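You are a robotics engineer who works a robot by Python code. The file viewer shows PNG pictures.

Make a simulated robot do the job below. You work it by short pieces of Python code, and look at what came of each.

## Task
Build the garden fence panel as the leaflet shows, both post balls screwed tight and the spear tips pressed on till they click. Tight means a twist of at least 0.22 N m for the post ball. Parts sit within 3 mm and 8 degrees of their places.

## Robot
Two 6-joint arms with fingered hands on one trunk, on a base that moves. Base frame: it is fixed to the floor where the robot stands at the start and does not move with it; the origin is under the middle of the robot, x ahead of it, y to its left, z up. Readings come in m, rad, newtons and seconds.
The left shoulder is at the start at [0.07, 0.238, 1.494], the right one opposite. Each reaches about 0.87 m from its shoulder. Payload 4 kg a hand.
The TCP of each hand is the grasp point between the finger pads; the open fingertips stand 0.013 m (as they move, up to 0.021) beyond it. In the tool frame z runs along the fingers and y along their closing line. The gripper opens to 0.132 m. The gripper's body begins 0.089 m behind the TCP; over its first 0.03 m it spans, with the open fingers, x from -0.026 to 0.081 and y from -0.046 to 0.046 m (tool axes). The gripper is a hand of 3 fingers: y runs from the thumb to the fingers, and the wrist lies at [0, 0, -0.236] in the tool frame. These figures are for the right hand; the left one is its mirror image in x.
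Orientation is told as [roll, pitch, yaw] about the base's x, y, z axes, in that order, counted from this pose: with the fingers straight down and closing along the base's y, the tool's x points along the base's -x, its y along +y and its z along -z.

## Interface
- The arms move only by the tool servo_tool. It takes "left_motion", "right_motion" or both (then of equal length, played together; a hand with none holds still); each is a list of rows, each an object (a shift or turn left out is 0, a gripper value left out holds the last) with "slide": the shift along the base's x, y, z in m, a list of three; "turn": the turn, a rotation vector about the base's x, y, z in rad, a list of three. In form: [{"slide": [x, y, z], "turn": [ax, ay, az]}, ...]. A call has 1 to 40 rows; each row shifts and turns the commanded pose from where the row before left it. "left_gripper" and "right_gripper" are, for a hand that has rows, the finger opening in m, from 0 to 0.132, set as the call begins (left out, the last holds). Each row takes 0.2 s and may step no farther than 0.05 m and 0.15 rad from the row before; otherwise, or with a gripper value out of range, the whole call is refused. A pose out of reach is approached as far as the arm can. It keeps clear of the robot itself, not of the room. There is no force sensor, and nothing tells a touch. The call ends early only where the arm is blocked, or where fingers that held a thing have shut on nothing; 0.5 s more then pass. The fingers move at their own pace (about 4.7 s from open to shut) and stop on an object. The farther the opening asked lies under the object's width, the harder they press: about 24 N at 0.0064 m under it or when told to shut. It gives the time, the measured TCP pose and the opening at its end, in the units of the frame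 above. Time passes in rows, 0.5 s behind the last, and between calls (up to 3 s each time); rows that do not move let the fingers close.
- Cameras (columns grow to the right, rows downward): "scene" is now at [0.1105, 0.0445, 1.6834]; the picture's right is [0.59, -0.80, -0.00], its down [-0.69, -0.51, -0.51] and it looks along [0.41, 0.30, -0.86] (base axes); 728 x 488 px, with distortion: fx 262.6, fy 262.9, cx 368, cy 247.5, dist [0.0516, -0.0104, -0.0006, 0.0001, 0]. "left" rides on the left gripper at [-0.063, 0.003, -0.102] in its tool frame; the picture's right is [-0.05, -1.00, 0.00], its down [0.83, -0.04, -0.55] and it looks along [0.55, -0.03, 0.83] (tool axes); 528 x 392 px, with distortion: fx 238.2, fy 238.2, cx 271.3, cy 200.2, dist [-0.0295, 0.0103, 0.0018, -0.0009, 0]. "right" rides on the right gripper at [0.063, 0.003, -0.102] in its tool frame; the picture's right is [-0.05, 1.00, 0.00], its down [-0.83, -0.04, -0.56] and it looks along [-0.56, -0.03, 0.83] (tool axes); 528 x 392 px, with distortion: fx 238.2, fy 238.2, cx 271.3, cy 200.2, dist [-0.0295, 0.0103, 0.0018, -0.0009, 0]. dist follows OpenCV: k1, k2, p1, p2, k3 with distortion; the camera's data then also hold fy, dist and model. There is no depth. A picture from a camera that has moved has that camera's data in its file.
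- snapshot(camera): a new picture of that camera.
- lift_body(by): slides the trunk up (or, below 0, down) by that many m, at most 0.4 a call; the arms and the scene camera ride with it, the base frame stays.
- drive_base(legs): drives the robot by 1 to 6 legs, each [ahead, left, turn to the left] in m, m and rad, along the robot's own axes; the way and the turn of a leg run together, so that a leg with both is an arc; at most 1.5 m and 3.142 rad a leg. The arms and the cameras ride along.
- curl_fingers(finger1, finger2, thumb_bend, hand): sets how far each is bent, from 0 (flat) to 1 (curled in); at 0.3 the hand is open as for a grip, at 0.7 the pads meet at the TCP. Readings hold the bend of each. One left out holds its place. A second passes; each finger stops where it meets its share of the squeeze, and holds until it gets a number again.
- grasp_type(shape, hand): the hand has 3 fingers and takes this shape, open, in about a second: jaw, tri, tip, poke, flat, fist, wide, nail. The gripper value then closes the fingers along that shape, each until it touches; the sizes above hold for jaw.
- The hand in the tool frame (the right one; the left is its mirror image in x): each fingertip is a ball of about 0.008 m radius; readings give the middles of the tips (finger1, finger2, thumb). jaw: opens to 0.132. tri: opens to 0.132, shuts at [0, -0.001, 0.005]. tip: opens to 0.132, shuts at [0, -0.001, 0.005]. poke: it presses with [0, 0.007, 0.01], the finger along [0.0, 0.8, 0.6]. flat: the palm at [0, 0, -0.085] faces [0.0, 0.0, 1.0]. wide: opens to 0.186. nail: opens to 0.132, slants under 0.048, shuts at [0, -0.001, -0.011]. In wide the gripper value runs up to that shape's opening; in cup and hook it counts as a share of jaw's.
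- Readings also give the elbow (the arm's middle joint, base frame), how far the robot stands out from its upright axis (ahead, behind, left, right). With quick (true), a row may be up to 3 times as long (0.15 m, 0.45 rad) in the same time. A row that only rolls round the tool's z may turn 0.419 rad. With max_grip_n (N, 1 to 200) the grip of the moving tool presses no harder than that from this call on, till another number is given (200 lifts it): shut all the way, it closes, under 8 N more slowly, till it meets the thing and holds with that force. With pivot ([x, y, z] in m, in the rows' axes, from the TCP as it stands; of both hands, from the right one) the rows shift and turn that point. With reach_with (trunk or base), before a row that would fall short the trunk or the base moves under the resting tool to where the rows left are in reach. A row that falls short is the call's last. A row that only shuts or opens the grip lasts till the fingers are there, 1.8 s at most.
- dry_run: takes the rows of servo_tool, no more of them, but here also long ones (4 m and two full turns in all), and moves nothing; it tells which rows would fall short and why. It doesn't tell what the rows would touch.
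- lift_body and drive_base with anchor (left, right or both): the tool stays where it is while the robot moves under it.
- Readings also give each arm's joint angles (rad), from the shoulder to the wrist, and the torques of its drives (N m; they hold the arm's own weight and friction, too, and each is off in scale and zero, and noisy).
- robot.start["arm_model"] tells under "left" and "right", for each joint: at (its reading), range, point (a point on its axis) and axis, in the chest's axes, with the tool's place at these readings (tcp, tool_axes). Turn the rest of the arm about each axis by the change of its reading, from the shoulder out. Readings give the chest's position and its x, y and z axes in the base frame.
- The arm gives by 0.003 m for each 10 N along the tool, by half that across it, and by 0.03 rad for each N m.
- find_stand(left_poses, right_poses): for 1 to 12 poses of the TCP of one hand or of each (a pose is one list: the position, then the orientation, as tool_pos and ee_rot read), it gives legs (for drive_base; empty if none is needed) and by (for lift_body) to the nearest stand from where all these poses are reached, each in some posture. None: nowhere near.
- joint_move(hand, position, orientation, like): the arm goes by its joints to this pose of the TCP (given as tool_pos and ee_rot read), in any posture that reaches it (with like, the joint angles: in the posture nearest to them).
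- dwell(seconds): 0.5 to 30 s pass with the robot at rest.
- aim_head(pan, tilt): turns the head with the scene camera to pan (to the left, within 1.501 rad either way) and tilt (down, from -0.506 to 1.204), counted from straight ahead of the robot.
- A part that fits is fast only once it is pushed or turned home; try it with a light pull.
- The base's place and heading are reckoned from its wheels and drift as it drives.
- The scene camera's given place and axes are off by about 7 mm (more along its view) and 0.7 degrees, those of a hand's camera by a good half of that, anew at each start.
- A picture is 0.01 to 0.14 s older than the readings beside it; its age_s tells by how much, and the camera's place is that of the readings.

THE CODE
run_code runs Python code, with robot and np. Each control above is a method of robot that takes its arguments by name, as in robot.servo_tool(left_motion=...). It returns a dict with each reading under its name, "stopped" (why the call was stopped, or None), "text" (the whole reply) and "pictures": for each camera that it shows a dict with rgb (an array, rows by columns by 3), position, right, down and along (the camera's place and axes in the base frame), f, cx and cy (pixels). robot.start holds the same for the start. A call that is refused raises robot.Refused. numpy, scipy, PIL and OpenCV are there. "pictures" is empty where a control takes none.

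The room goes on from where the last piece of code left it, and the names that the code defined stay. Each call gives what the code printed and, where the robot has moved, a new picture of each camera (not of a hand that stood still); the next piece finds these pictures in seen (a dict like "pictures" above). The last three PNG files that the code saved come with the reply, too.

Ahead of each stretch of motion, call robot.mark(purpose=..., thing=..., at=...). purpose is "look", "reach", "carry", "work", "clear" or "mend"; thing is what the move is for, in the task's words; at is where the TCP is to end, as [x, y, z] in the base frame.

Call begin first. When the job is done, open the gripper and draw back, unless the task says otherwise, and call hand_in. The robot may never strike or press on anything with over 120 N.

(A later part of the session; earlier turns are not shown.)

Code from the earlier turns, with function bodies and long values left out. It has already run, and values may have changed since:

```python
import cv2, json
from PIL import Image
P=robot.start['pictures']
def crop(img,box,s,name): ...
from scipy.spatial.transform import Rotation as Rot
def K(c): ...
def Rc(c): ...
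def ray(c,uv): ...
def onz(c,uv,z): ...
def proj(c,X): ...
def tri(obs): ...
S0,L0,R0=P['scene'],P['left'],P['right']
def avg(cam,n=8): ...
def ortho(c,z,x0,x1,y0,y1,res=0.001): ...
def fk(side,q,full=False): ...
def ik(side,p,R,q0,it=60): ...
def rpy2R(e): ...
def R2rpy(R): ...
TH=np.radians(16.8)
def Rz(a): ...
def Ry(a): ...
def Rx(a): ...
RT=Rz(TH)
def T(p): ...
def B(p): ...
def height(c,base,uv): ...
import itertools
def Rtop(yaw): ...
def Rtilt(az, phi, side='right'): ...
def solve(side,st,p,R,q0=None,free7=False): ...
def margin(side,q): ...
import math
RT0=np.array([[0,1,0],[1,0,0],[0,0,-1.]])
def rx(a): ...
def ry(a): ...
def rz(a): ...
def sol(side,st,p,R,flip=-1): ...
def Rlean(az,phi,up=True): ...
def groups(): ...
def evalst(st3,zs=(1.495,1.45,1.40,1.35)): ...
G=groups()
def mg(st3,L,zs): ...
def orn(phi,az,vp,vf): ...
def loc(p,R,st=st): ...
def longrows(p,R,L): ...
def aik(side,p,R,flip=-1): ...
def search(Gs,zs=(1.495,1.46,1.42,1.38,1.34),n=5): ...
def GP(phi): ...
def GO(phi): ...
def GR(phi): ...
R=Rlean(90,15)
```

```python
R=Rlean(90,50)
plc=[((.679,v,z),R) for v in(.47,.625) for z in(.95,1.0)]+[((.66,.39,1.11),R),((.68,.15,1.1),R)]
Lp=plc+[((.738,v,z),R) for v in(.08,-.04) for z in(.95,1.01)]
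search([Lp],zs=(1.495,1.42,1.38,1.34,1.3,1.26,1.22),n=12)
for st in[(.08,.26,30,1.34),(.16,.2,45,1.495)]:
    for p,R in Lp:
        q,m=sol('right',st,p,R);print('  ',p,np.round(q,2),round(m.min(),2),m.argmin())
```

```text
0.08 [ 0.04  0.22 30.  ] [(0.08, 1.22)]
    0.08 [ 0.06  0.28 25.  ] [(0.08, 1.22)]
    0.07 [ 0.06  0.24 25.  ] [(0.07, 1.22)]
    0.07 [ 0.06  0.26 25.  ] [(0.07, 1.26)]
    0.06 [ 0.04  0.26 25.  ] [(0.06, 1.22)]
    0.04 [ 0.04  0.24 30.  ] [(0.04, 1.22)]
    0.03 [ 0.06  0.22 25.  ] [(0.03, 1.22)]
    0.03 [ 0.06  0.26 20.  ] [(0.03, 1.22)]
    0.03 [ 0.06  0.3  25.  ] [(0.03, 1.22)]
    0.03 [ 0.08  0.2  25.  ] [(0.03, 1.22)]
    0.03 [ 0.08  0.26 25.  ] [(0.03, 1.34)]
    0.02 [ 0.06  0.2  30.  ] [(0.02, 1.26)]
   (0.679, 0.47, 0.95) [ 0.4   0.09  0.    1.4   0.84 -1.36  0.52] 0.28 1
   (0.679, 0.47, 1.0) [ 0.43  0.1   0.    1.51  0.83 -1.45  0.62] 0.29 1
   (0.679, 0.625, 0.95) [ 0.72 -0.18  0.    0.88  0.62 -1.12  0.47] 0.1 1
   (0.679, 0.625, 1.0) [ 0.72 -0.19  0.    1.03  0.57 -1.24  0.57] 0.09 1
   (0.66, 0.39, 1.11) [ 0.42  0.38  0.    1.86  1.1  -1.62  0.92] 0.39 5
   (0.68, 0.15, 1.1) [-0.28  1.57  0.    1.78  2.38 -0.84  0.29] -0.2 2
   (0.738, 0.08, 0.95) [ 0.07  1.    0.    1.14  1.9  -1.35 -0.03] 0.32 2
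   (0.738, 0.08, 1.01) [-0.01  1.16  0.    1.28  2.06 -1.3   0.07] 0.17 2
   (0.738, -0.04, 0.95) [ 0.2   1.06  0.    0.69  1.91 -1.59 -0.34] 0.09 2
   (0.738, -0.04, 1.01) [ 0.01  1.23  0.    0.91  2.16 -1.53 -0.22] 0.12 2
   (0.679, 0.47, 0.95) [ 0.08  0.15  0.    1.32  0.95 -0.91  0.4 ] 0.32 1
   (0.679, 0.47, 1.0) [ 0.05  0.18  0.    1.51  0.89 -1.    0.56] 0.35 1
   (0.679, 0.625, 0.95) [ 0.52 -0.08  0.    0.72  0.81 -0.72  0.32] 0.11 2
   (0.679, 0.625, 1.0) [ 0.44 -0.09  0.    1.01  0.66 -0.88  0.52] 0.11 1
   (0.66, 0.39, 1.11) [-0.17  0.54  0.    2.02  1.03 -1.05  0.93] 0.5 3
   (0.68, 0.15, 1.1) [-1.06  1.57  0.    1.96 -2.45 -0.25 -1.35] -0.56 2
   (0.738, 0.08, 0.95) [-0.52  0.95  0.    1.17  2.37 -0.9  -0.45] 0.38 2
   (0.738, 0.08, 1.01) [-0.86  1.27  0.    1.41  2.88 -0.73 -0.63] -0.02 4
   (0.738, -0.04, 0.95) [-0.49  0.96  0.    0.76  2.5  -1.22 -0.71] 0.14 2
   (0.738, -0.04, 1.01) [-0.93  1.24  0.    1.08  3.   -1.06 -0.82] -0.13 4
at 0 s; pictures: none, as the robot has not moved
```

```python
def mg(st3,L,zs):
    best=(-9,0)
    for zc in zs:
        mm=9
        for p,R in L:
            q,m=sol('right',tuple(st3)+(zc,),p,R);mm=min(mm,m.min(),-q[5]-0.25,q[6]+1.5)
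            if mm<best[0]:break
        best=max(best,(round(float(mm),2),zc))
    return best
def LP(phi):
    return [((.679,v,z),Rlean(90,phi)) for v in(.47,.625) for z in(.95,1.0)]+[((.738,v,z),Rlean(0,phi)) for v in(.08,-.04) for z in(.95,1.0)]+[((.72,.2,1.05),Rlean(45,phi)),((.70,.39,1.11),Rlean(80,phi))]
R=Rlean(90,15)
Lo=[((.679,v,z),R) for v in(.47,.625) for z in(.92,1.075)]+[((.64,v,z),R) for v in(.087,-.013) for z in(.9,.94)]
Ls=[((.64,-.11,z),R) for z in(.9,.93)]
zs=(1.495,1.46,1.42,1.38,1.34,1.3)
def search(Gs,n=5,zs=zs):
    res=[]
    for st in itertools.product(np.arange(.02,.22,.02),np.arange(.3,.6,.02),range(5,45,5)):
        o=[]
        for L in Gs:
            o.append(mg(st,L,zs))
            if o[-1][0]<-0.02:break
        res.append((min(v[0] for v in o)+(0 if len(o)==len(Gs) else -1),st,o))
    res.sort(key=lambda x:-x[0])
    for r_ in res[:n]:print('   ',r_[0],np.round(r_[1],3),r_[2])
for phi in(40,45):
    print(phi);search([LP(phi)]);print();search([Lo,LP(phi),sum(GR(15),[]),G['spear'][(90,15)]]);print();search([Lo,LP(phi),Ls])
```

```text
40
    0.21 [ 0.02  0.5  15.  ] [(0.21, 1.34)]
    0.21 [ 0.02  0.52 15.  ] [(0.21, 1.34)]
    0.21 [ 0.04  0.52 15.  ] [(0.21, 1.38)]
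    0.18 [ 0.02  0.48 15.  ] [(0.18, 1.34)]
    0.18 [ 0.04  0.5  15.  ] [(0.18, 1.38)]

    0.03 [ 0.06  0.42 25.  ] [(0.03, 1.42), (0.04, 1.46), (0.09, 1.46), (0.1, 1.46)]
    0.03 [ 0.06  0.46 20.  ] [(0.03, 1.42), (0.12, 1.46), (0.03, 1.42), (0.06, 1.42)]
    0.02 [ 0.06  0.44 25.  ] [(0.02, 1.42), (0.04, 1.495), (0.08, 1.46), (0.11, 1.46)]
    0.01 [ 0.08  0.4  25.  ] [(0.01, 1.42), (0.03, 1.495), (0.11, 1.495), (0.04, 1.495)]
    0.01 [ 0.08  0.44 25.  ] [(0.06, 1.46), (0.01, 1.495), (0.08, 1.46), (0.06, 1.46)]

    0.03 [ 0.06  0.42 25.  ] [(0.03, 1.42), (0.04, 1.46), (0.07, 1.34)]
    0.02 [ 0.06  0.44 25.  ] [(0.02, 1.42), (0.04, 1.495), (0.03, 1.3)]
    0.01 [ 0.08  0.4  25.  ] [(0.01, 1.42), (0.03, 1.495), (0.07, 1.38)]
    0.01 [ 0.08  0.44 25.  ] [(0.06, 1.46), (0.01, 1.495), (0.04, 1.34)]
    0.0 [ 0.08  0.42 25.  ] [(-0.0, 1.42), (0.04, 1.495), (0.07, 1.38)]
45
    0.21 [ 0.04  0.52 15.  ] [(0.21, 1.38)]
    0.2 [ 0.02  0.54 15.  ] [(0.2, 1.34)]
    0.2 [ 0.04  0.5  15.  ] [(0.2, 1.38)]
    0.2 [ 0.06  0.52 15.  ] [(0.2, 1.42)]
    0.19 [ 0.02  0.5  15.  ] [(0.19, 1.34)]

    0.03 [ 0.06  0.46 20.  ] [(0.03, 1.42), (0.1, 1.46), (0.03, 1.42), (0.06, 1.42)]
    0.0 [ 0.02  0.46 25.  ] [(-0.0, 1.38), (-0.0, 1.42), (0.04, 1.42), (0.09, 1.38)]
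    0.0 [ 0.08  0.46 20.  ] [(0.0, 1.46), (0.05, 1.495), (0.06, 1.46), (0.01, 1.46)]
    -0.01 [ 0.02  0.44 25.  ] [(-0.01, 1.38), (-0.0, 1.42), (0.03, 1.42), (0.08, 1.42)]
    -0.01 [ 0.04  0.44 25.  ] [(-0.01, 1.42), (-0.01, 1.46), (0.01, 1.46), (0.16, 1.42)]

    0.0 [ 0.08  0.46 20.  ] [(0.0, 1.46), (0.05, 1.495), (0.06, 1.3)]
    -0.02 [ 0.04  0.42 25.  ] [(-0.02, 1.38), (0.0, 1.46), (0.06, 1.3)]
    -0.02 [ 0.08  0.44 20.  ] [(-0.02, 1.42), (0.04, 1.46), (0.07, 1.34)]
    -0.03 [ 0.04  0.44 25.  ] [(-0.01, 1.42), (-0.01, 1.46), (-0.03, 1.3)]
    -0.05 [ 0.06  0.46 20.  ] [(0.03, 1.42), (0.1, 1.46), (-0.05, 1.3)]
at 0 s; pictures: none, as the robot has not moved
```

```python
print(proj(L0,[[-0.4,0.85,0],[-0.1,0.9,0],[-0.4,0.3,0],[-0.4,1.15,0]]))
ST=dict(robot.start)
def upd(r):
    for k,v in r.items():
        if k not in('pictures',): ST[k]=v
    return r
def drive_to(u0,v0,psi):
    x,y,h=ST['robot x, y, heading'];g=B((u0,v0,0));th=TH+math.radians(psi)-h
    D=(rz(-h)@(g-[x,y,0]))[:2]
    if abs(th)>1e-4: D=np.linalg.solve(np.array([[math.sin(th),-(1-math.cos(th))],[1-math.cos(th),math.sin(th)]])/th,D)
    r=upd(robot.drive_base(legs=[[float(D[0]),float(D[1]),float(th)]]));print('drive',D,th,r['stopped'],r['robot x, y, heading']);return r
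def mark(purpose,thing,p): robot.mark(purpose=purpose,thing=thing,at=[float(x) for x in B(p)])
mark('reach','picket',(.738,.08,.955))
r=drive_to(.05,.515,15);print(r['text'])
r=upd(robot.lift_body(by=-0.09))
r=upd(robot.aim_head(pan=-0.6,tilt=0.9));print(r['text'])
```

```text
[[206.8711 203.7377]
 [191.9157 156.5131]
 [298.7212 207.6022]
 [156.3224 201.6468]]
drive [0.0404 0.5216] 0.5520147021341968 None [-0.1034, 0.5034, 0.533]
t: 2.9
left_tool_pos: [-0.0514, 1.1199, 1.0663]
left_ee_rot: [-0.004, 0.002, 0.532]
left_width: 0.1319
left_shape: jaw
left_bend: [0.3, 0.3, 0.3]
left_fingertips: [[-0.012, 0.0738, 0.0052], [0.0119, 0.0739, 0.005], [-0.0004, -0.0754, 0.0045]]
left_joint angles: [-0.454, 1.41, 0.0, 1.829, -1.847, 1.175, -1.293]
left_joint torques: [6.14, 13.1, 0.32, 1.07, 0.11, -0.07, 0.05]
left_elbow: [-0.3217, 1.0131, 1.4346]
right_tool_pos: [0.3879, 0.5169, 1.031]
right_ee_rot: [-0.006, 0.001, 0.535]
right_width: 0.1319
right_shape: jaw
right_bend: [0.3, 0.3, 0.3]
right_fingertips: [[0.0124, 0.0733, 0.0046], [-0.0126, 0.0742, 0.0046], [-0.0002, -0.0757, 0.0048]]
right_joint angles: [0.086, 0.007, 0.0, 1.868, 0.007, -1.955, -1.569]
right_joint torques: [8.08, 0.4, -0.41, 5.56, -0.05, -0.11, -0.01]
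right_elbow: [0.1269, 0.3606, 1.1791]
trunk travel left (down, up): [-0.94, 0.0]
robot x, y, heading: [-0.1034, 0.5034, 0.533]
stands out: [0.47, 0.242, 0.625, 0.321]
chest position: [-0.1045, 0.5068, 1.4949]
chest axes: [[0.8608, 0.509, -0.0015], [-0.509, 0.8608, -0.0043], [-0.0009, 0.0045, 1.0]]
head pan, tilt: [0.635, 1.035]
t: 6.4
left_tool_pos: [-0.0508, 1.1196, 0.9764]
left_ee_rot: [-0.002, 0.002, 0.532]
left_width: 0.1319
left_shape: jaw
left_bend: [0.3, 0.3, 0.3]
left_fingertips: [[-0.012, 0.0738, 0.0052], [0.0119, 0.0739, 0.005], [-0.0004, -0.0754, 0.0045]]
left_joint angles: [-0.447, 1.396, 0.0, 1.82, -1.854, 1.182, -1.306]
left_joint torques: [5.64, 13.17, 0.13, 1.23, 0.05, -0.02, 0.13]
left_elbow: [-0.3204, 1.012, 1.3426]
right_tool_pos: [0.3892, 0.5164, 0.9407]
right_ee_rot: [-0.003, 0.001, 0.534]
right_width: 0.1319
right_shape: jaw
right_bend: [0.3, 0.3, 0.3]
right_fingertips: [[0.0124, 0.0733, 0.0046], [-0.0126, 0.0742, 0.0046], [-0.0002, -0.0757, 0.0048]]
right_joint angles: [0.086, -0.002, 0.0, 1.866, -0.003, -1.951, -1.573]
right_joint torques: [8.17, 0.32, -0.47, 5.23, 0.09, -0.09, 0.07]
right_elbow: [0.1263, 0.3597, 1.089]
trunk travel left (down, up): [-0.85, 0.09]
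robot x, y, heading: [-0.1025, 0.4997, 0.535]
stands out: [0.471, 0.242, 0.62, 0.322]
chest position: [-0.1023, 0.5013, 1.4064]
chest axes: [[0.8611, 0.5084, -0.0017], [-0.5084, 0.8611, -0.0011], [0.0009, 0.0018, 1.0]]
head pan, tilt: [-0.6, 0.902]
at 6 s; pictures: scene, right, left
```

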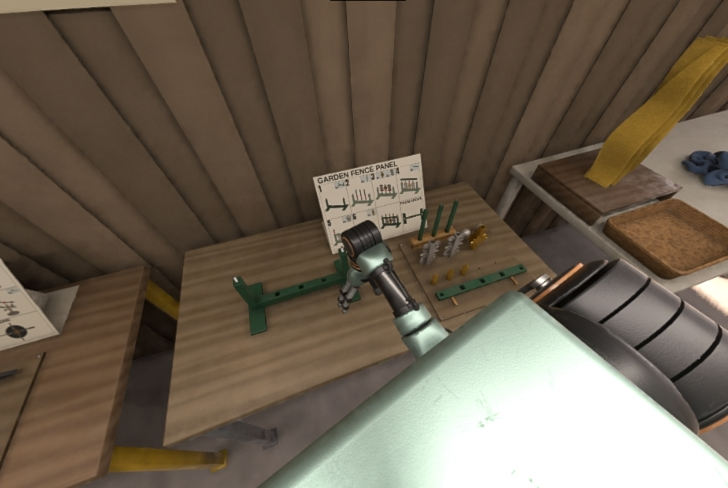

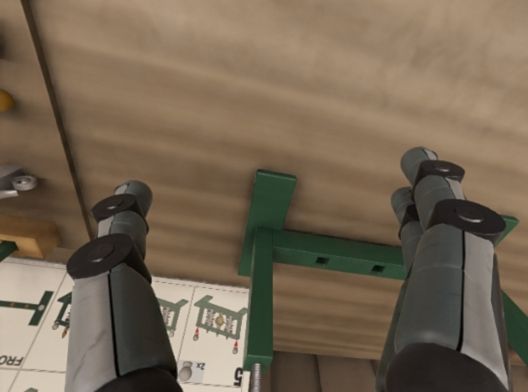

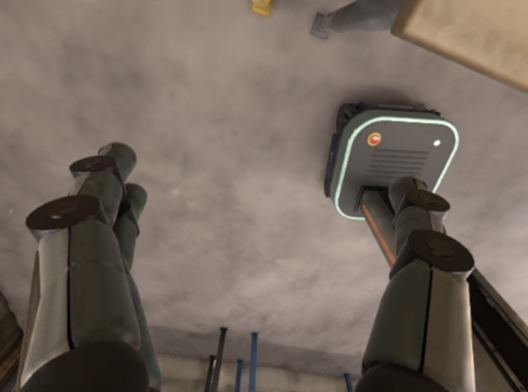

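```python
from PIL import ImageDraw
V={'S0':S0,'R0':R0,'L0':L0}
t0=ST['t']
V['S1']=avg('scene',6);V['R1']=avg('right',6)
print(robot.snapshot(camera='right').keys())
print(V['R1']['position'],seen['right']['position'])
def zoom(c,box,s,name,lines=None,pts=None,gain=1.0,gamma=1.0,step=10):
    x0,y0,x1,y1=box
    M=np.array([[1/s,0,x0],[0,1/s,y0]],float)
    im=cv2.warpAffine(c['rgb'],M,(int((x1-x0)*s),int((y1-y0)*s)),flags=cv2.INTER_CUBIC|cv2.WARP_INVERSE_MAP)
    im=np.clip(255*(im/255.*gain)**gamma,0,255).astype(np.uint8)
    if lines is not None:
        for L in lines:
            L=np.array(L);col=(255,0,255)
            for a,b in zip(L[:-1],L[1:]):
                uv=(proj(c,np.linspace(a,b,6))-[x0,y0])*s
                if np.abs(uv).max()<2e4: cv2.polylines(im,[np.round(uv*16).astype(np.int32)],False,col,1,cv2.LINE_AA,4)
    if pts is not None:
        for uv in (proj(c,pts)-[x0,y0])*s: cv2.drawMarker(im,(int(round(uv[0])),int(round(uv[1]))),(255,0,0),cv2.MARKER_CROSS,9,1)
    I=Image.fromarray(im);d=ImageDraw.Draw(I)
    for x in range(int(math.ceil(x0/step)*step),int(x1),step): d.line([((x-x0)*s,0),((x-x0)*s,6)],fill='yellow');d.text(((x-x0)*s+2,6),str(x),fill='yellow')
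    for y in range(int(math.ceil(y0/step)*step),int(y1),step): d.line([(0,(y-y0)*s),(6,(y-y0)*s)],fill='yellow');d.text((8,(y-y0)*s-5),str(y),fill='yellow')
    if name: I.save(name)
    return I
zoom(V['S1'],(390,190,540,330),7,'a.png',gamma=.7)
zoom(V['S1'],(220,235,370,345),7,'b.png',gamma=.7)
zoom(V['R1'],(220,160,420,392),5,'c.png',gamma=.7)
```

```text
dict_keys(['stopped', 'text', 'taken', 'pictures'])
[0.3328 0.4875 1.0423] [0.3328 0.4875 1.0423]
at 6 s; pictures: a.png, b.png, c.png
```

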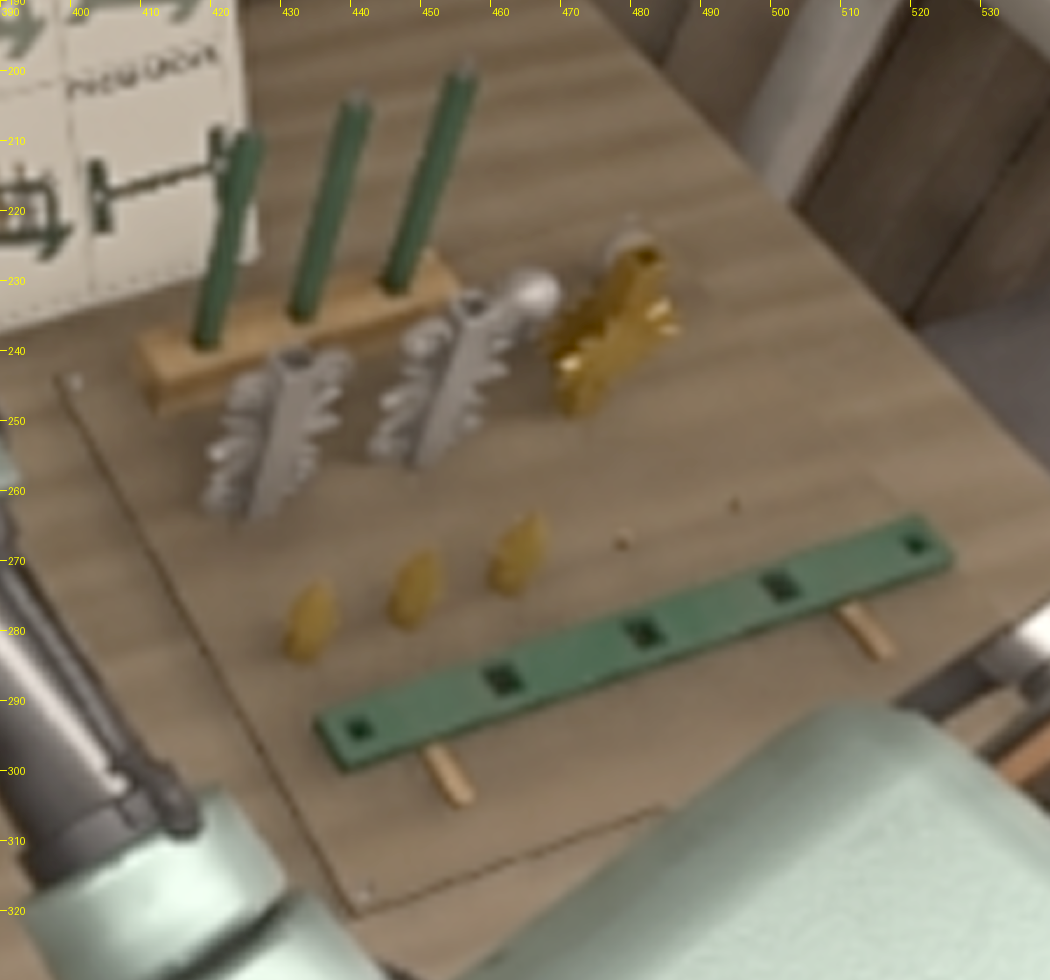

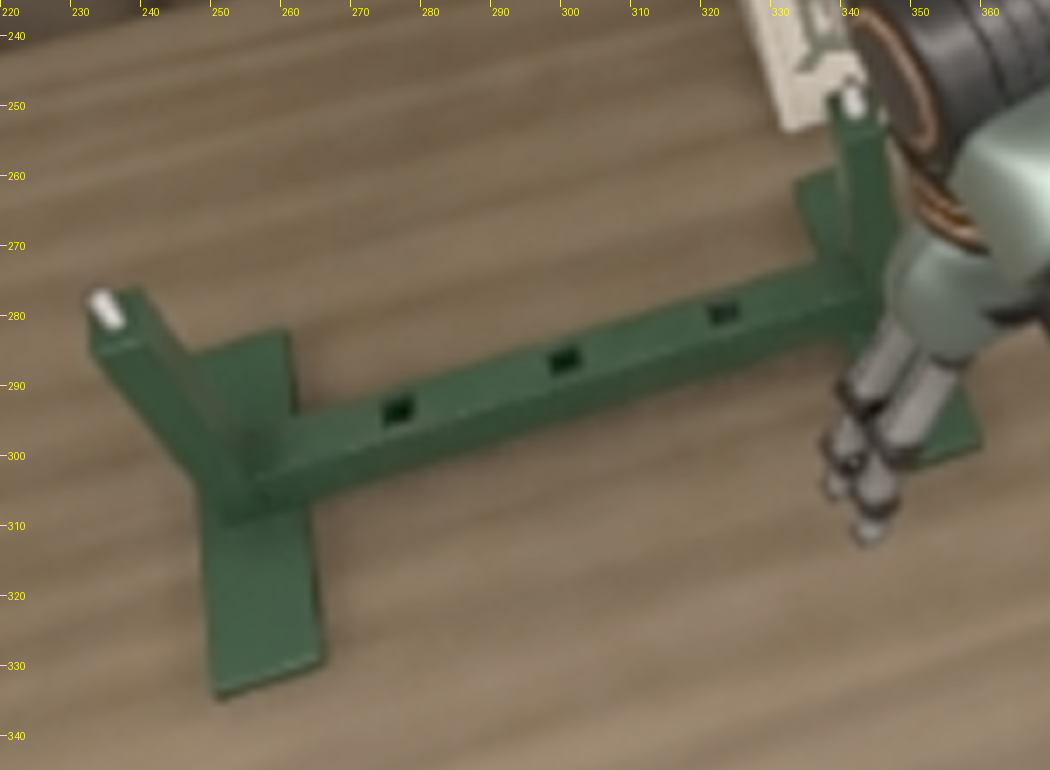

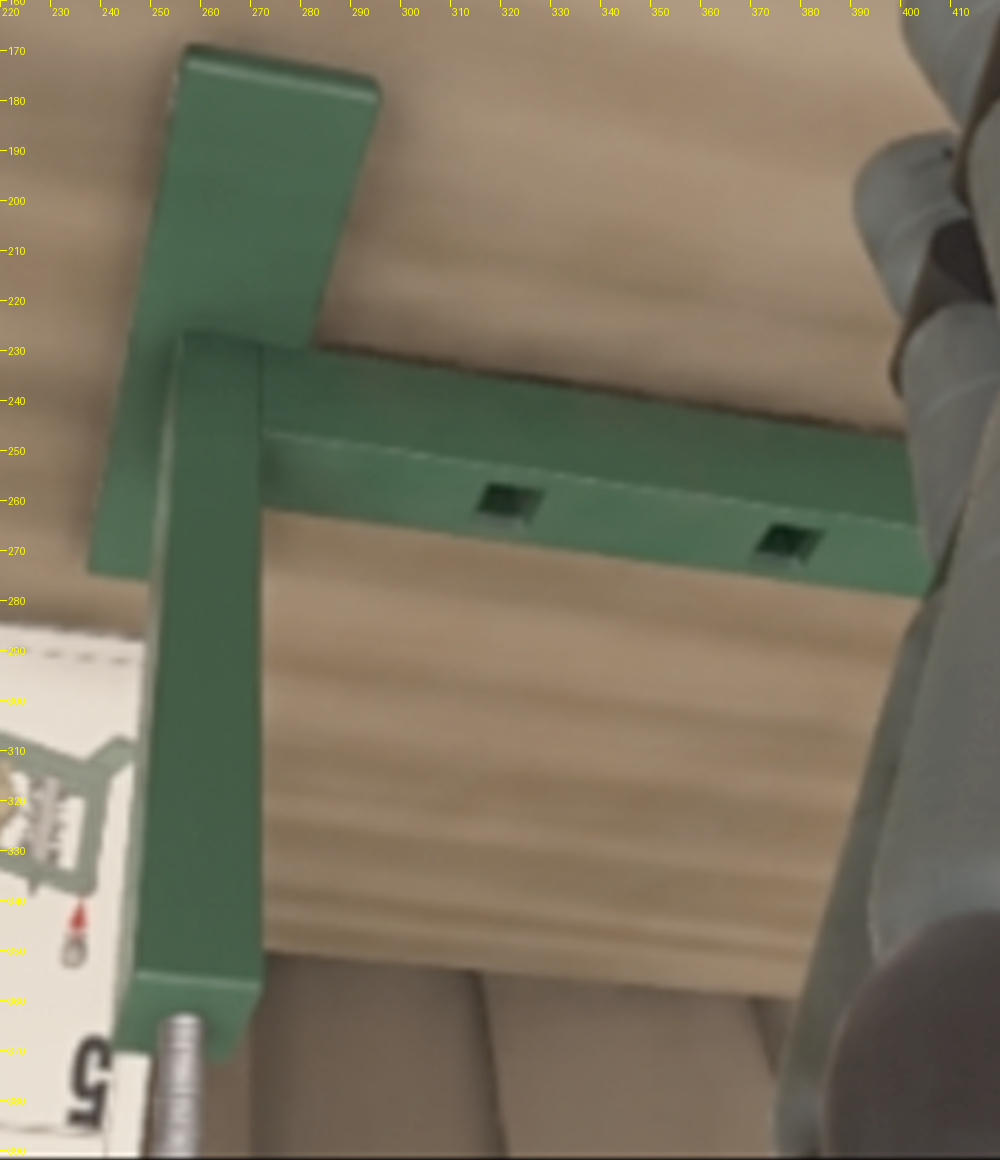

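```python
S1,R1=V['S1'],V['R1']
def z2(box,s,x,y): return (box[0]+x/s,box[1]+y/s)
a=lambda x,y:z2((390,190),7,x,y);b=lambda x,y:z2((220,235),7,x,y);c_=lambda x,y:z2((220,160),5,x,y)
s0=lambda x,y:(350+x/7-.43,190+y/7-.43);s0c=lambda x,y:(220+x/7-.43,140+y/7-.43)
for n,o in dict(hole3=[(S1,b(723,313)),(R1,c_(508,503))],hole2=[(S1,b(564,361)),(R1,c_(787,543))],footcorner=[(S1,b(982,443)),(R1,c_(184,62))],footback=[(S1,b(795,182))],studbase=[(S1,b(856,112)),(R1,c_(184,1022))],
  studR=[(S1,b(852,90)),(S0,s0c(701,368))],studL=[(S1,b(99,298)),(S0,s0c(179,233))],
  p1top=[(S1,a(247,138)),(S0,s0(411,75))],p2top=[(S1,a(357,104)),(S0,s0(532,105))],p3top=[(S1,a(464,72)),(S0,s0(653,140))],
  p1b=[(S1,a(206,342)),(S0,s0(381,263))],p3b=[(S1,a(396,286)),(S0,s0(587,322))],
  o1=[(S1,a(297,357)),(S0,s0(334,291))],o2=[(S1,a(473,304)),(S0,s0(523,345))],sun=[(S1,a(646,256)),(S0,s0(727,403))],
  r1=[(S1,a(358,729)),(S0,s0(188,611))],r3=[(S1,a(644,632)),(S0,s0(487,709))],r5=[(S1,a(914,543)),(S0,s0(812,816))],
  scrFL=[(S1,a(363,895)),(S0,s0(91,722))],scrBL=[(S1,a(75,382)),(S0,s0(282,240))],
  leafTL=[(S1,(313,177)),(S0,(343,127))],leafTR=[(S1,(421,153.5)),(S0,(450,149))],leafBL=[(S1,b(781,131)),(S0,(336,199))]).items():
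    if len(o)>1:
        X,e=tri(o);print(n,T(X),e)
```

```text
hole3 [0.6553 0.469  0.8495] [0.002, 0.002]
hole2 [0.6617 0.5451 0.843 ] [0.003, 0.003]
footcorner [0.5529 0.3765 0.8475] [0.0058, 0.0058]
studbase [0.6579 0.3954 0.9642] [0.0022, 0.0022]
studR [0.6712 0.3918 0.9692] [0.0029, 0.0029]
studL [0.6806 0.7078 0.9543] [0.0023, 0.0023]
p1top [0.7191 0.0808 0.9882] [0.007, 0.007]
p2top [0.7188 0.0211 0.9904] [0.0067, 0.0067]
p3top [ 0.7169 -0.0374  0.9921] [0.0054, 0.0054]
p1b [0.7179 0.0766 0.8342] [0.0065, 0.0065]
p3b [ 0.7148 -0.0397  0.8376] [0.0066, 0.0066]
o1 [0.6323 0.0872 0.9213] [0.0058, 0.0058]
o2 [ 0.6301 -0.0083  0.9243] [0.0061, 0.0061]
sun [ 0.6289 -0.1066  0.9243] [0.0074, 0.0074]
r1 [0.4885 0.1129 0.8167] [0.0065, 0.0065]
r3 [ 0.4853 -0.0433  0.8218] [0.0072, 0.0072]
r5 [ 0.4832 -0.2001  0.8235] [0.0084, 0.0084]
scrFL [0.4236 0.1429 0.7915] [0.0074, 0.0074]
scrBL [0.7437 0.1391 0.7949] [0.0054, 0.0054]
leafTL [0.9406 0.4046 1.0448] [0.002, 0.002]
leafTR [ 0.9309 -0.0018  1.0552] [0.0071, 0.0071]
leafBL [0.8049 0.4074 0.7809] [0.0035, 0.0035]
at 6 s; pictures: none, as the robot has not moved
```

```python
from scipy.spatial.transform import Slerp
CMD={s:(T(ST[s+'_tool_pos']),RT.T@rpy2R(ST[s+'_ee_rot'])) for s in('left','right')}
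def cur(s): return T(ST[s+'_tool_pos']),RT.T@rpy2R(ST[s+'_ee_rot'])
def stand():
    p=T(ST['chest position']);return (p[0],p[1],math.degrees(ST['robot x, y, heading'][2]-TH),p[2])
def dense(start,wps,ds,da,blend=1.0):
    Ps=[np.array(start[0],float)]+[np.array(w[0],float) for w in wps];Rs=[start[1]]+[w[1] for w in wps]
    t=[0]
    for i,w in enumerate(wps):
        d=w[2] if len(w)>2 else ds
        t.append(t[-1]+max(np.linalg.norm(Ps[i+1]-Ps[i])/d,Rot.from_matrix(Rs[i+1]@Rs[i].T).magnitude()/da,1e-3))
    return np.array(t),np.array(Ps),Slerp(t,Rot.from_matrix(Rs))
def sample(D,n):
    t,Ps,sl=D
    w=np.minimum(1,np.minimum(np.arange(1,n+1),np.arange(n,0,-1))/2.2);s=np.cumsum(w)/w.sum()*t[-1];s[-1]=t[-1]
    out=[]
    for x in s:
        h=min(0.8,x,t[-1]-x);xs=np.clip(x+np.linspace(-h,h,7),0,t[-1])
        out.append((np.array([np.interp(xs,t,Ps[:,k]).mean() for k in range(3)]),sl(xs).mean().as_matrix()))
    return out
def plan(right=None,left=None,ds=0.035,da=0.13):
    D={s:dense(CMD[s],w,ds,da) for s,w in(('right',right),('left',left)) if w}
    n=int(math.ceil(max(d[0][-1] for d in D.values())+1.0))
    return {s:sample(d,n) for s,d in D.items()}
def torows(s,L):
    p,R=CMD[s];return longrows(B(p),RT@R,[(B(a),RT@b) for a,b in L])
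def check(PL,show=0):
    for s,L in PL.items():
        fl=1 if ST[s+'_joint angles'][5]>0 else -1
        qs=[sol(s,stand(),p,R,fl) for p,R in L];M=np.array([m for q,m in qs]);Q=np.array([q for q,m in qs])
        print(s,len(L),'rows; min margins',np.round(M.min(0),2),'min|j6|',round(np.abs(Q[:,5]).min(),2),'max step',round(np.abs(np.diff(np.vstack([ST[s+'_joint angles'],Q]),axis=0)).max(),2),'end',np.round(Q[-1],2))
        if show: print(np.round(Q[::show],2))
    print(robot.dry_run(**{s+'_motion':torows(s,L) for s,L in PL.items()})['text'].split('fingertips')[0][:400])
def run(PL,**kw):
    a={s+'_motion':torows(s,L) for s,L in PL.items()}
    r=upd(robot.servo_tool(**a,**kw))
    for s,L in PL.items():
        CMD[s]=L[-1];p,R=cur(s)
        print(s,'at',p,'err mm',np.round((p-CMD[s][0])*1e3,1),'mrad',np.round(Rot.from_matrix(R@CMD[s][1].T).as_rotvec()*1e3),'w',r[s+'_width'],'t',r['t'],'stopped',r['stopped'])
    return r
CAMP={'left':np.array([-.063,.003,-.102]),'right':np.array([.063,.003,-.102])}
CAMR={s:rpy2R(robot.start[s+'_ee_rot']).T@Rc(P[s]) for s in CAMP}
CAMR={s:Rot.from_matrix(m).as_matrix() for s,m in CAMR.items()}
def lookpose(s,c,t,roll):
    a=np.array(t,float)-c;a/=np.linalg.norm(a);r=np.cross(a,[0,0,1]);r/=np.linalg.norm(r);d=np.cross(a,r)
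    R=np.array([r,d,a]).T@rz(math.radians(roll))@CAMR[s].T
    return np.array(c)-R@CAMP[s],R
print(stand(),CMD)
for c in[(.42,.70,1.03),(.44,.72,1.05),(.42,.74,1.03)]:
  for roll in(60,90,110,130,150):
    p,R=lookpose('left',c,(.67,.55,.92),roll)
    for fl in(1,):
        q,m=sol('left',stand(),p,R,fl);print(c,roll,fl,p,np.round(q,2),round(m.min(),2),m.argmin())
```

```text
(np.float64(0.04695785521073312), np.float64(0.5094722169402448), 13.853242039499044, np.float64(1.4064)) {'left': (array([0.275 , 1.0865, 0.9764]), array([[-0.9716, -0.2365, -0.0015],
       [-0.2365,  0.9716, -0.0024],
       [ 0.002 , -0.002 , -1.    ]])), 'right': (array([0.5218, 0.3819, 0.9407]), array([[-0.9712, -0.2385, -0.0003],
       [-0.2385,  0.9711, -0.0032],
       [ 0.001 , -0.003 , -1.    ]]))}
(0.42, 0.7, 1.03) 60 1 [0.5151 0.6391 0.9896] [ 0.05  0.    0.    1.32 -1.55  1.28  1.95] 0.17 1
(0.42, 0.7, 1.03) 90 1 [0.5142 0.639  0.9878] [ 0.11 -0.01  0.    1.45 -1.88  1.4   1.77] 0.16 1
(0.42, 0.7, 1.03) 110 1 [0.5139 0.6394 0.9866] [ 0.12 -0.05  0.    1.57 -2.13  1.49  1.61] 0.12 1
(0.42, 0.7, 1.03) 130 1 [0.5139 0.6401 0.9855] [ 0.11 -0.14  0.    1.68 -2.41  1.56  1.41] 0.03 1
(0.42, 0.7, 1.03) 150 1 [0.5141 0.6411 0.9846] [ 0.07 -0.27  0.    1.79 -2.73  1.58  1.13] -0.1 1
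(0.44, 0.72, 1.05) 60 1 [0.5265 0.652  1.0023] [ 0.15  0.04  0.    1.29 -1.61  1.38  2.06] 0.21 1
(0.44, 0.72, 1.05) 90 1 [0.5255 0.652  1.0005] [ 0.23  0.02  0.    1.38 -1.91  1.53  1.82] 0.19 1
(0.44, 0.72, 1.05) 110 1 [0.5252 0.6525 0.9993] [ 0.24 -0.03  0.    1.48 -2.15  1.61  1.64] 0.14 1
(0.44, 0.72, 1.05) 130 1 [0.5252 0.6533 0.9983] [ 0.24 -0.11  0.    1.6  -2.41  1.68  1.41] 0.06 1
(0.44, 0.72, 1.05) 150 1 [0.5254 0.6543 0.9974] [ 0.19 -0.23  0.    1.71 -2.71  1.71  1.13] -0.06 1
(0.42, 0.74, 1.03) 60 1 [0.5086 0.6685 0.9923] [ 0.15  0.08  0.    1.2  -1.47  1.42  1.91] 0.25 1
(0.42, 0.74, 1.03) 90 1 [0.5078 0.6685 0.9905] [ 0.19  0.08  0.    1.34 -1.77  1.51  1.69] 0.25 1
(0.42, 0.74, 1.03) 110 1 [0.5075 0.6689 0.9893] [ 0.19  0.04  0.    1.48 -2.    1.57  1.53] 0.21 1
(0.42, 0.74, 1.03) 130 1 [0.5076 0.6696 0.9881] [ 0.16 -0.02  0.    1.62 -2.26  1.61  1.34] 0.15 1
(0.42, 0.74, 1.03) 150 1 [0.508  0.6706 0.9873] [ 0.11 -0.12  0.    1.76 -2.54  1.63  1.08] 0.05 1
at 6 s; pictures: none, as the robot has not moved
```

```python
def afk(side,q,st=None):
    st=st or stand();sg=-1 if side=='right' else 1
    A=ry(-q[0])@rx(sg*q[1]);e=np.array([.0675,sg*.238,0])+A@np.array([.03,0,-.3205]);A=A@ry(-q[3]);w=e+A@np.array([-.03,0,-.3155])
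    R=A@rz(sg*q[4])@ry(-q[5])@rz(sg*q[6])@RT0;p=w+.236*R[:,2];Q=rz(math.radians(st[2]))
    return Q@p+[st[0],st[1],st[3]],Q@R
LOBS=lookpose('left',(.43,.71,1.04),(.67,.55,.92),90)
qa=np.array(ST['left_joint angles']);qb=sol('left',stand(),*LOBS,1)[0]
print(afk('left',qa)[0],CMD['left'][0])
LW=[afk('left',qa+(qb-qa)*s) for s in np.linspace(0,1,9)[1:]]
pa=CMD['left'][0]
LW=[(pa+(LOBS[0]-pa)*s+[0,0,.02*math.sin(math.pi*s)],R) for s,(p,R) in zip(np.linspace(0,1,9)[1:],LW)]
for p,R in LW: print(p,R[:,2],(R@CAMR['left'])[:,2])
PL=plan(right=[((.55,.41,1.02),Rlean(140,12)),((.62,.43,1.07),Rlean(90,27))],left=LW[:5])
check(PL,3)
```

```text
[0.2717 1.0857 0.9795] [0.275  1.0865 0.9764]
[0.3056 1.0314 0.9863] [ 0.0645 -0.1136 -0.9914] [-0.3367 -0.4858 -0.8066]
[0.3362 0.9762 0.995 ] [ 0.1338 -0.2331 -0.9632] [-0.0594 -0.7103 -0.7014]
[0.3669 0.9211 1.0015] [ 0.2022 -0.3558 -0.9124] [ 0.2356 -0.8027 -0.5479]
[0.3975 0.8659 1.0052] [ 0.2646 -0.4784 -0.8373] [ 0.4927 -0.7744 -0.3969]
[0.4281 0.8108 1.0059] [ 0.3149 -0.5971 -0.7378] [ 0.679  -0.6719 -0.2957]
[0.4587 0.7557 1.0038] [ 0.3468 -0.7076 -0.6156] [ 0.7843 -0.5589 -0.2692]
[0.4894 0.7005 0.9995] [ 0.3544 -0.8056 -0.4748] [ 0.8121 -0.4943 -0.31  ]
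[0.52   0.6454 0.9941] [ 0.3329 -0.8865 -0.3213] [ 0.7682 -0.5121 -0.3841]
right 20 rows; min margins [ 1.26  0.17  1.29  0.66  2.1  -0.2   1.48] min|j6| 1.94 max step 0.12 end [ 0.44  0.26  0.    1.68  0.76 -1.94  0.5 ]
[[ 0.1  -0.    0.    1.85 -0.   -1.96 -1.53]
 [ 0.19  0.01  0.    1.81  0.06 -2.07 -1.22]
 [ 0.28  0.03  0.    1.78  0.15 -2.15 -0.88]
 [ 0.35  0.06  0.    1.75  0.28 -2.2  -0.53]
 [ 0.4   0.14  0.    1.71  0.48 -2.16 -0.17]
 [ 0.43  0.2   0.    1.68  0.65 -2.06  0.16]
 [ 0.44  0.25  0.    1.68  0.75 -1.96  0.45]]
left 20 rows; min margins [0.79 0.66 0.08 0.58 0.9  0.48 1.72] min|j6| 1.28 max step 0.14 end [-0.01  0.49  0.    1.89 -1.96  1.51  0.96]
[[-0.37  1.29  0.    1.81 -1.91  1.28 -1.28]
 [-0.29  1.2   0.    1.86 -1.9   1.34 -0.9 ]
 [-0.21  1.08  0.    1.9  -1.91  1.41 -0.51]
 [-0.15  0.96  0.    1.92 -1.91  1.46 -0.12]
 [-0.09  0.82  0.    1.94 -1.92  1.49  0.25]
 [-0.05  0.67  0.    1.93 -1.94  1.51  0.6 ]
 [-0.02  0.51  0.    1.89 -1.96  1.52  0.91]]
right hand would fall short: row 3, 4, 5, 6, 7, 8, 9, 10, 11 (row 3: joint 5 at its end (1 is at the shoulder); short by 0.008 m and 0.07 rad; another posture of the arm reaches the last pose; with reach_with the robot looks for a place from which the rows are in reach)
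left
at 6 s; pictures: scene
```

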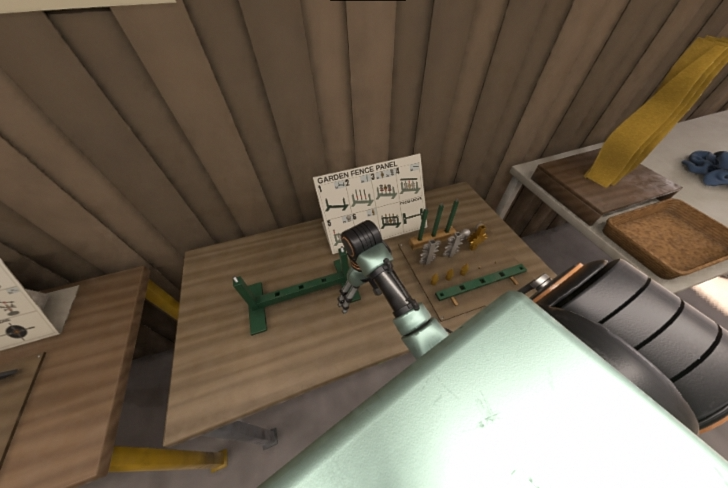

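```python
def check(PL,show=0,dry=True):
    for s,L in PL.items():
        fl=1 if ST[s+'_joint angles'][5]>0 else -1
        qs=[sol(s,stand(),p,R,fl) for p,R in L];M=np.array([m for q,m in qs]);Q=np.array([q for q,m in qs])
        print(s,len(L),'rows; margins',np.round(M.min(0),2),'min|j6|',round(np.abs(Q[:,5]).min(),2),'step',round(np.abs(np.diff(np.vstack([ST[s+'_joint angles'],Q]),axis=0)).max(),2),'end',np.round(Q[-1],2))
        if show: print(np.round(Q[::show],2))
    if not dry: return
    t=robot.dry_run(**{s+'_motion':torows(s,L) for s,L in PL.items()})['text'].split('fingertips')[0][:400]
    ok='every row is in reach' in t
    if not ok: print(t)
    return ok
def grab(name,cams=('right',),n=5):
    for cam in cams:
        c=avg(cam,n);c['cam']=cam;c['stand']=STAND
        if cam!='scene': c['tcp']=cur(cam);c['cmd']=CMD[cam];c['tips']=ST[cam+'_fingertips']
        V[cam[0].upper()+str(name)]=c
STAND=1
grab(1,('right',))
PL=plan(right=[((.555,.405,1.02),ry(-.33)@Rlean(140,12)),((.62,.41,1.07),ry(-.2)@Rlean(90,27))],left=LW[:5])
if check(PL):
    mark('reach','picket',(.725,.08,.96))
    r=run(PL);grab(2,('right','left'))
```

```text
right 20 rows; margins [1.25 0.17 1.31 0.5  2.08 0.02 1.48] min|j6| 1.77 step 0.13 end [ 0.31  0.35  0.    1.86  0.78 -1.77  0.46]
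left 20 rows; margins [0.79 0.66 0.08 0.58 0.9  0.48 1.72] min|j6| 1.28 step 0.14 end [-0.01  0.49  0.    1.89 -1.96  1.51  0.96]
right at [0.6197 0.4086 1.0704] err mm [-0.3 -1.4  0.4] mrad [-0.  1.  2.] w 0.1319 t 11.4 stopped None
left at [0.4273 0.8075 1.0069] err mm [-0.8 -3.3  1. ] mrad [-2. -1. -2.] w 0.1319 t 11.4 stopped None
at 11 s; pictures: scene, right, left
```

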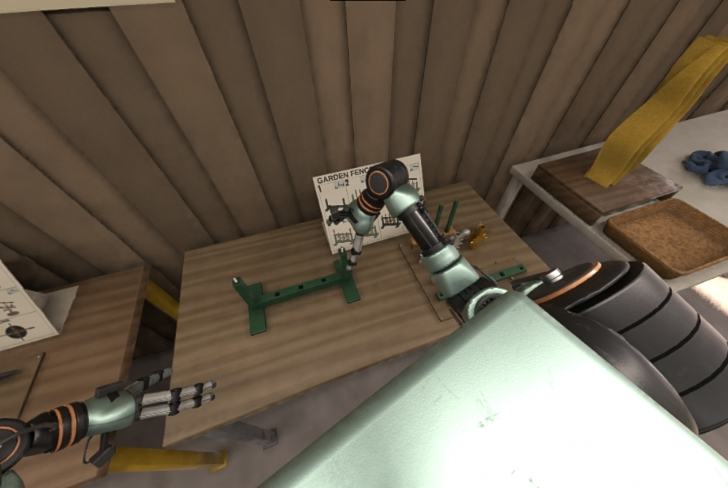

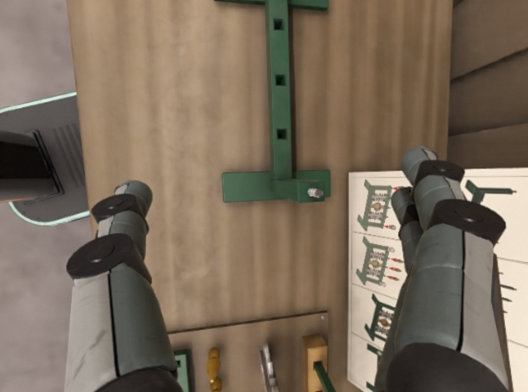

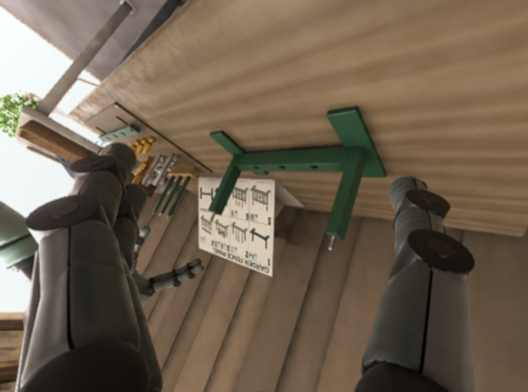

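```python
PL=plan(right=[((.68,.23,1.08),Rlean(20,58))],left=LW[5:])
if check(PL):
    r=run(PL);grab(3,('right','left'))
    zoom(V['R3'],(80,0,480,220),3,'a.png',step=20)
```

```text
right 11 rows; margins [0.79 0.57 0.16 0.53 1.8  0.29 0.79] min|j6| 0.45 step 0.28 end [-0.36  1.16  0.    1.98  0.52 -0.45  2.22]
left 11 rows; margins [1.14 0.18 0.89 0.63 0.9  0.49 1.2 ] min|j6| 1.47 step 0.1 end [ 0.16  0.01  0.    1.43 -1.89  1.47  1.8 ]
right at [0.6811 0.2283 1.0791] err mm [ 1.1 -1.7 -0.9] mrad [ 0.  1. -5.] w 0.1319 t 14.6 stopped None
left at [0.5188 0.6442 0.9949] err mm [-1.1 -1.1  0.8] mrad [ 0.  5. -5.] w 0.1319 t 14.6 stopped None
at 15 s; pictures: scene, right, left, a.png
```

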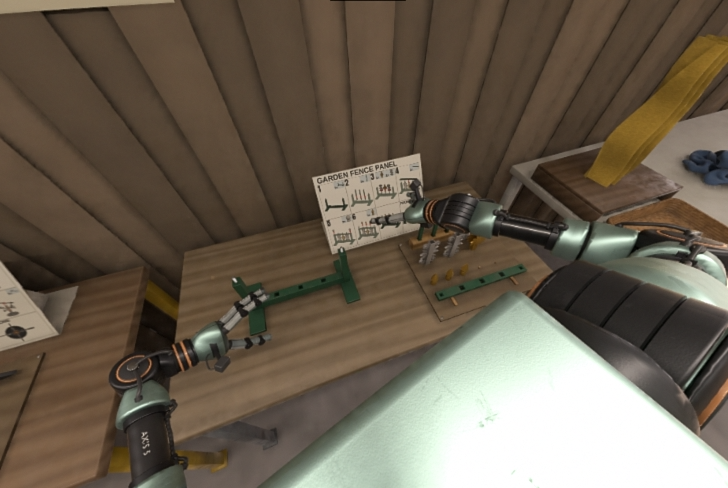

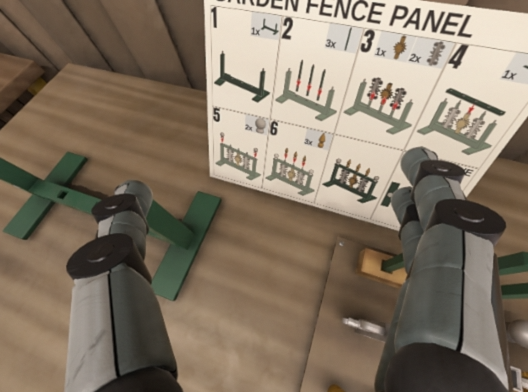

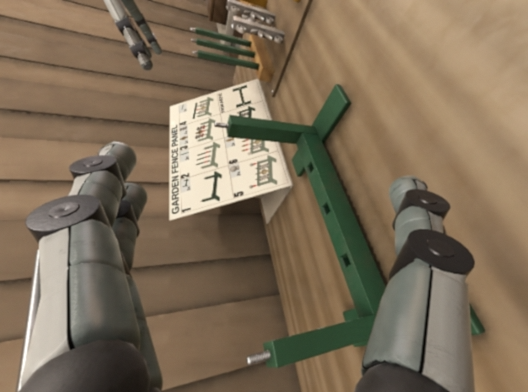

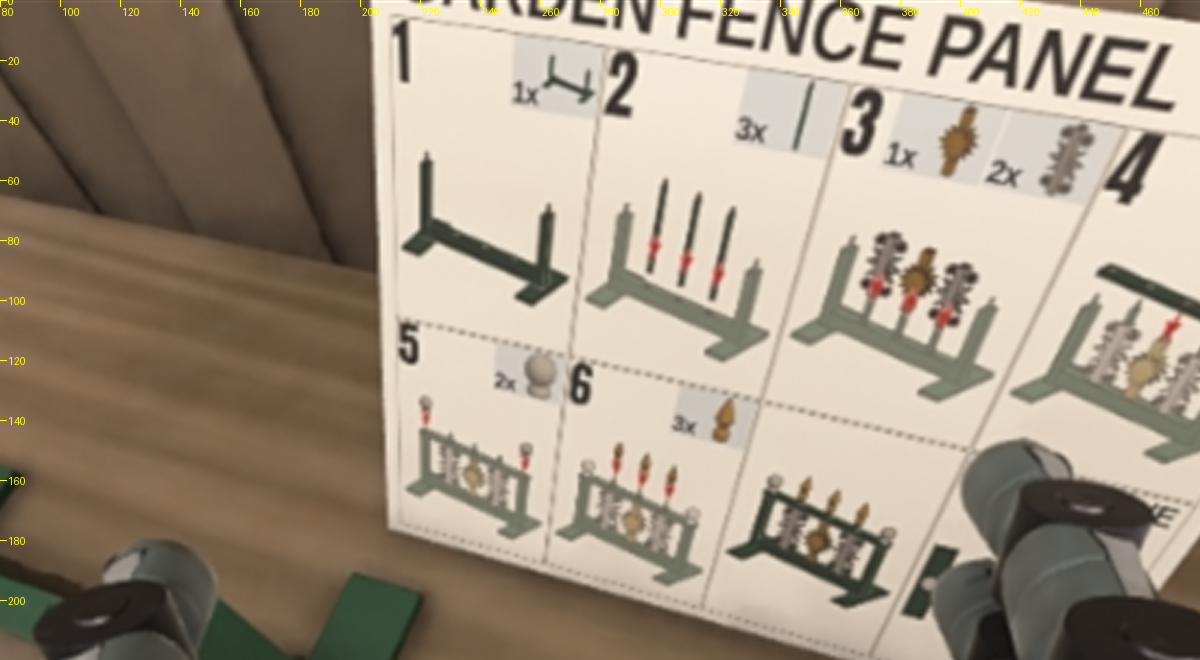

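```python
grab(3,('scene',))
zoom(V['R2'],(205,0,345,210),5,'a.png',gamma=.7)
zoom(V['L3'],(180,0,360,180),6,'b.png',gamma=.7)
zoom(V['L3'],(235,180,415,380),5,'c.png',gamma=.7)
```

```text
at 15 s; pictures: a.png, b.png, c.png
```

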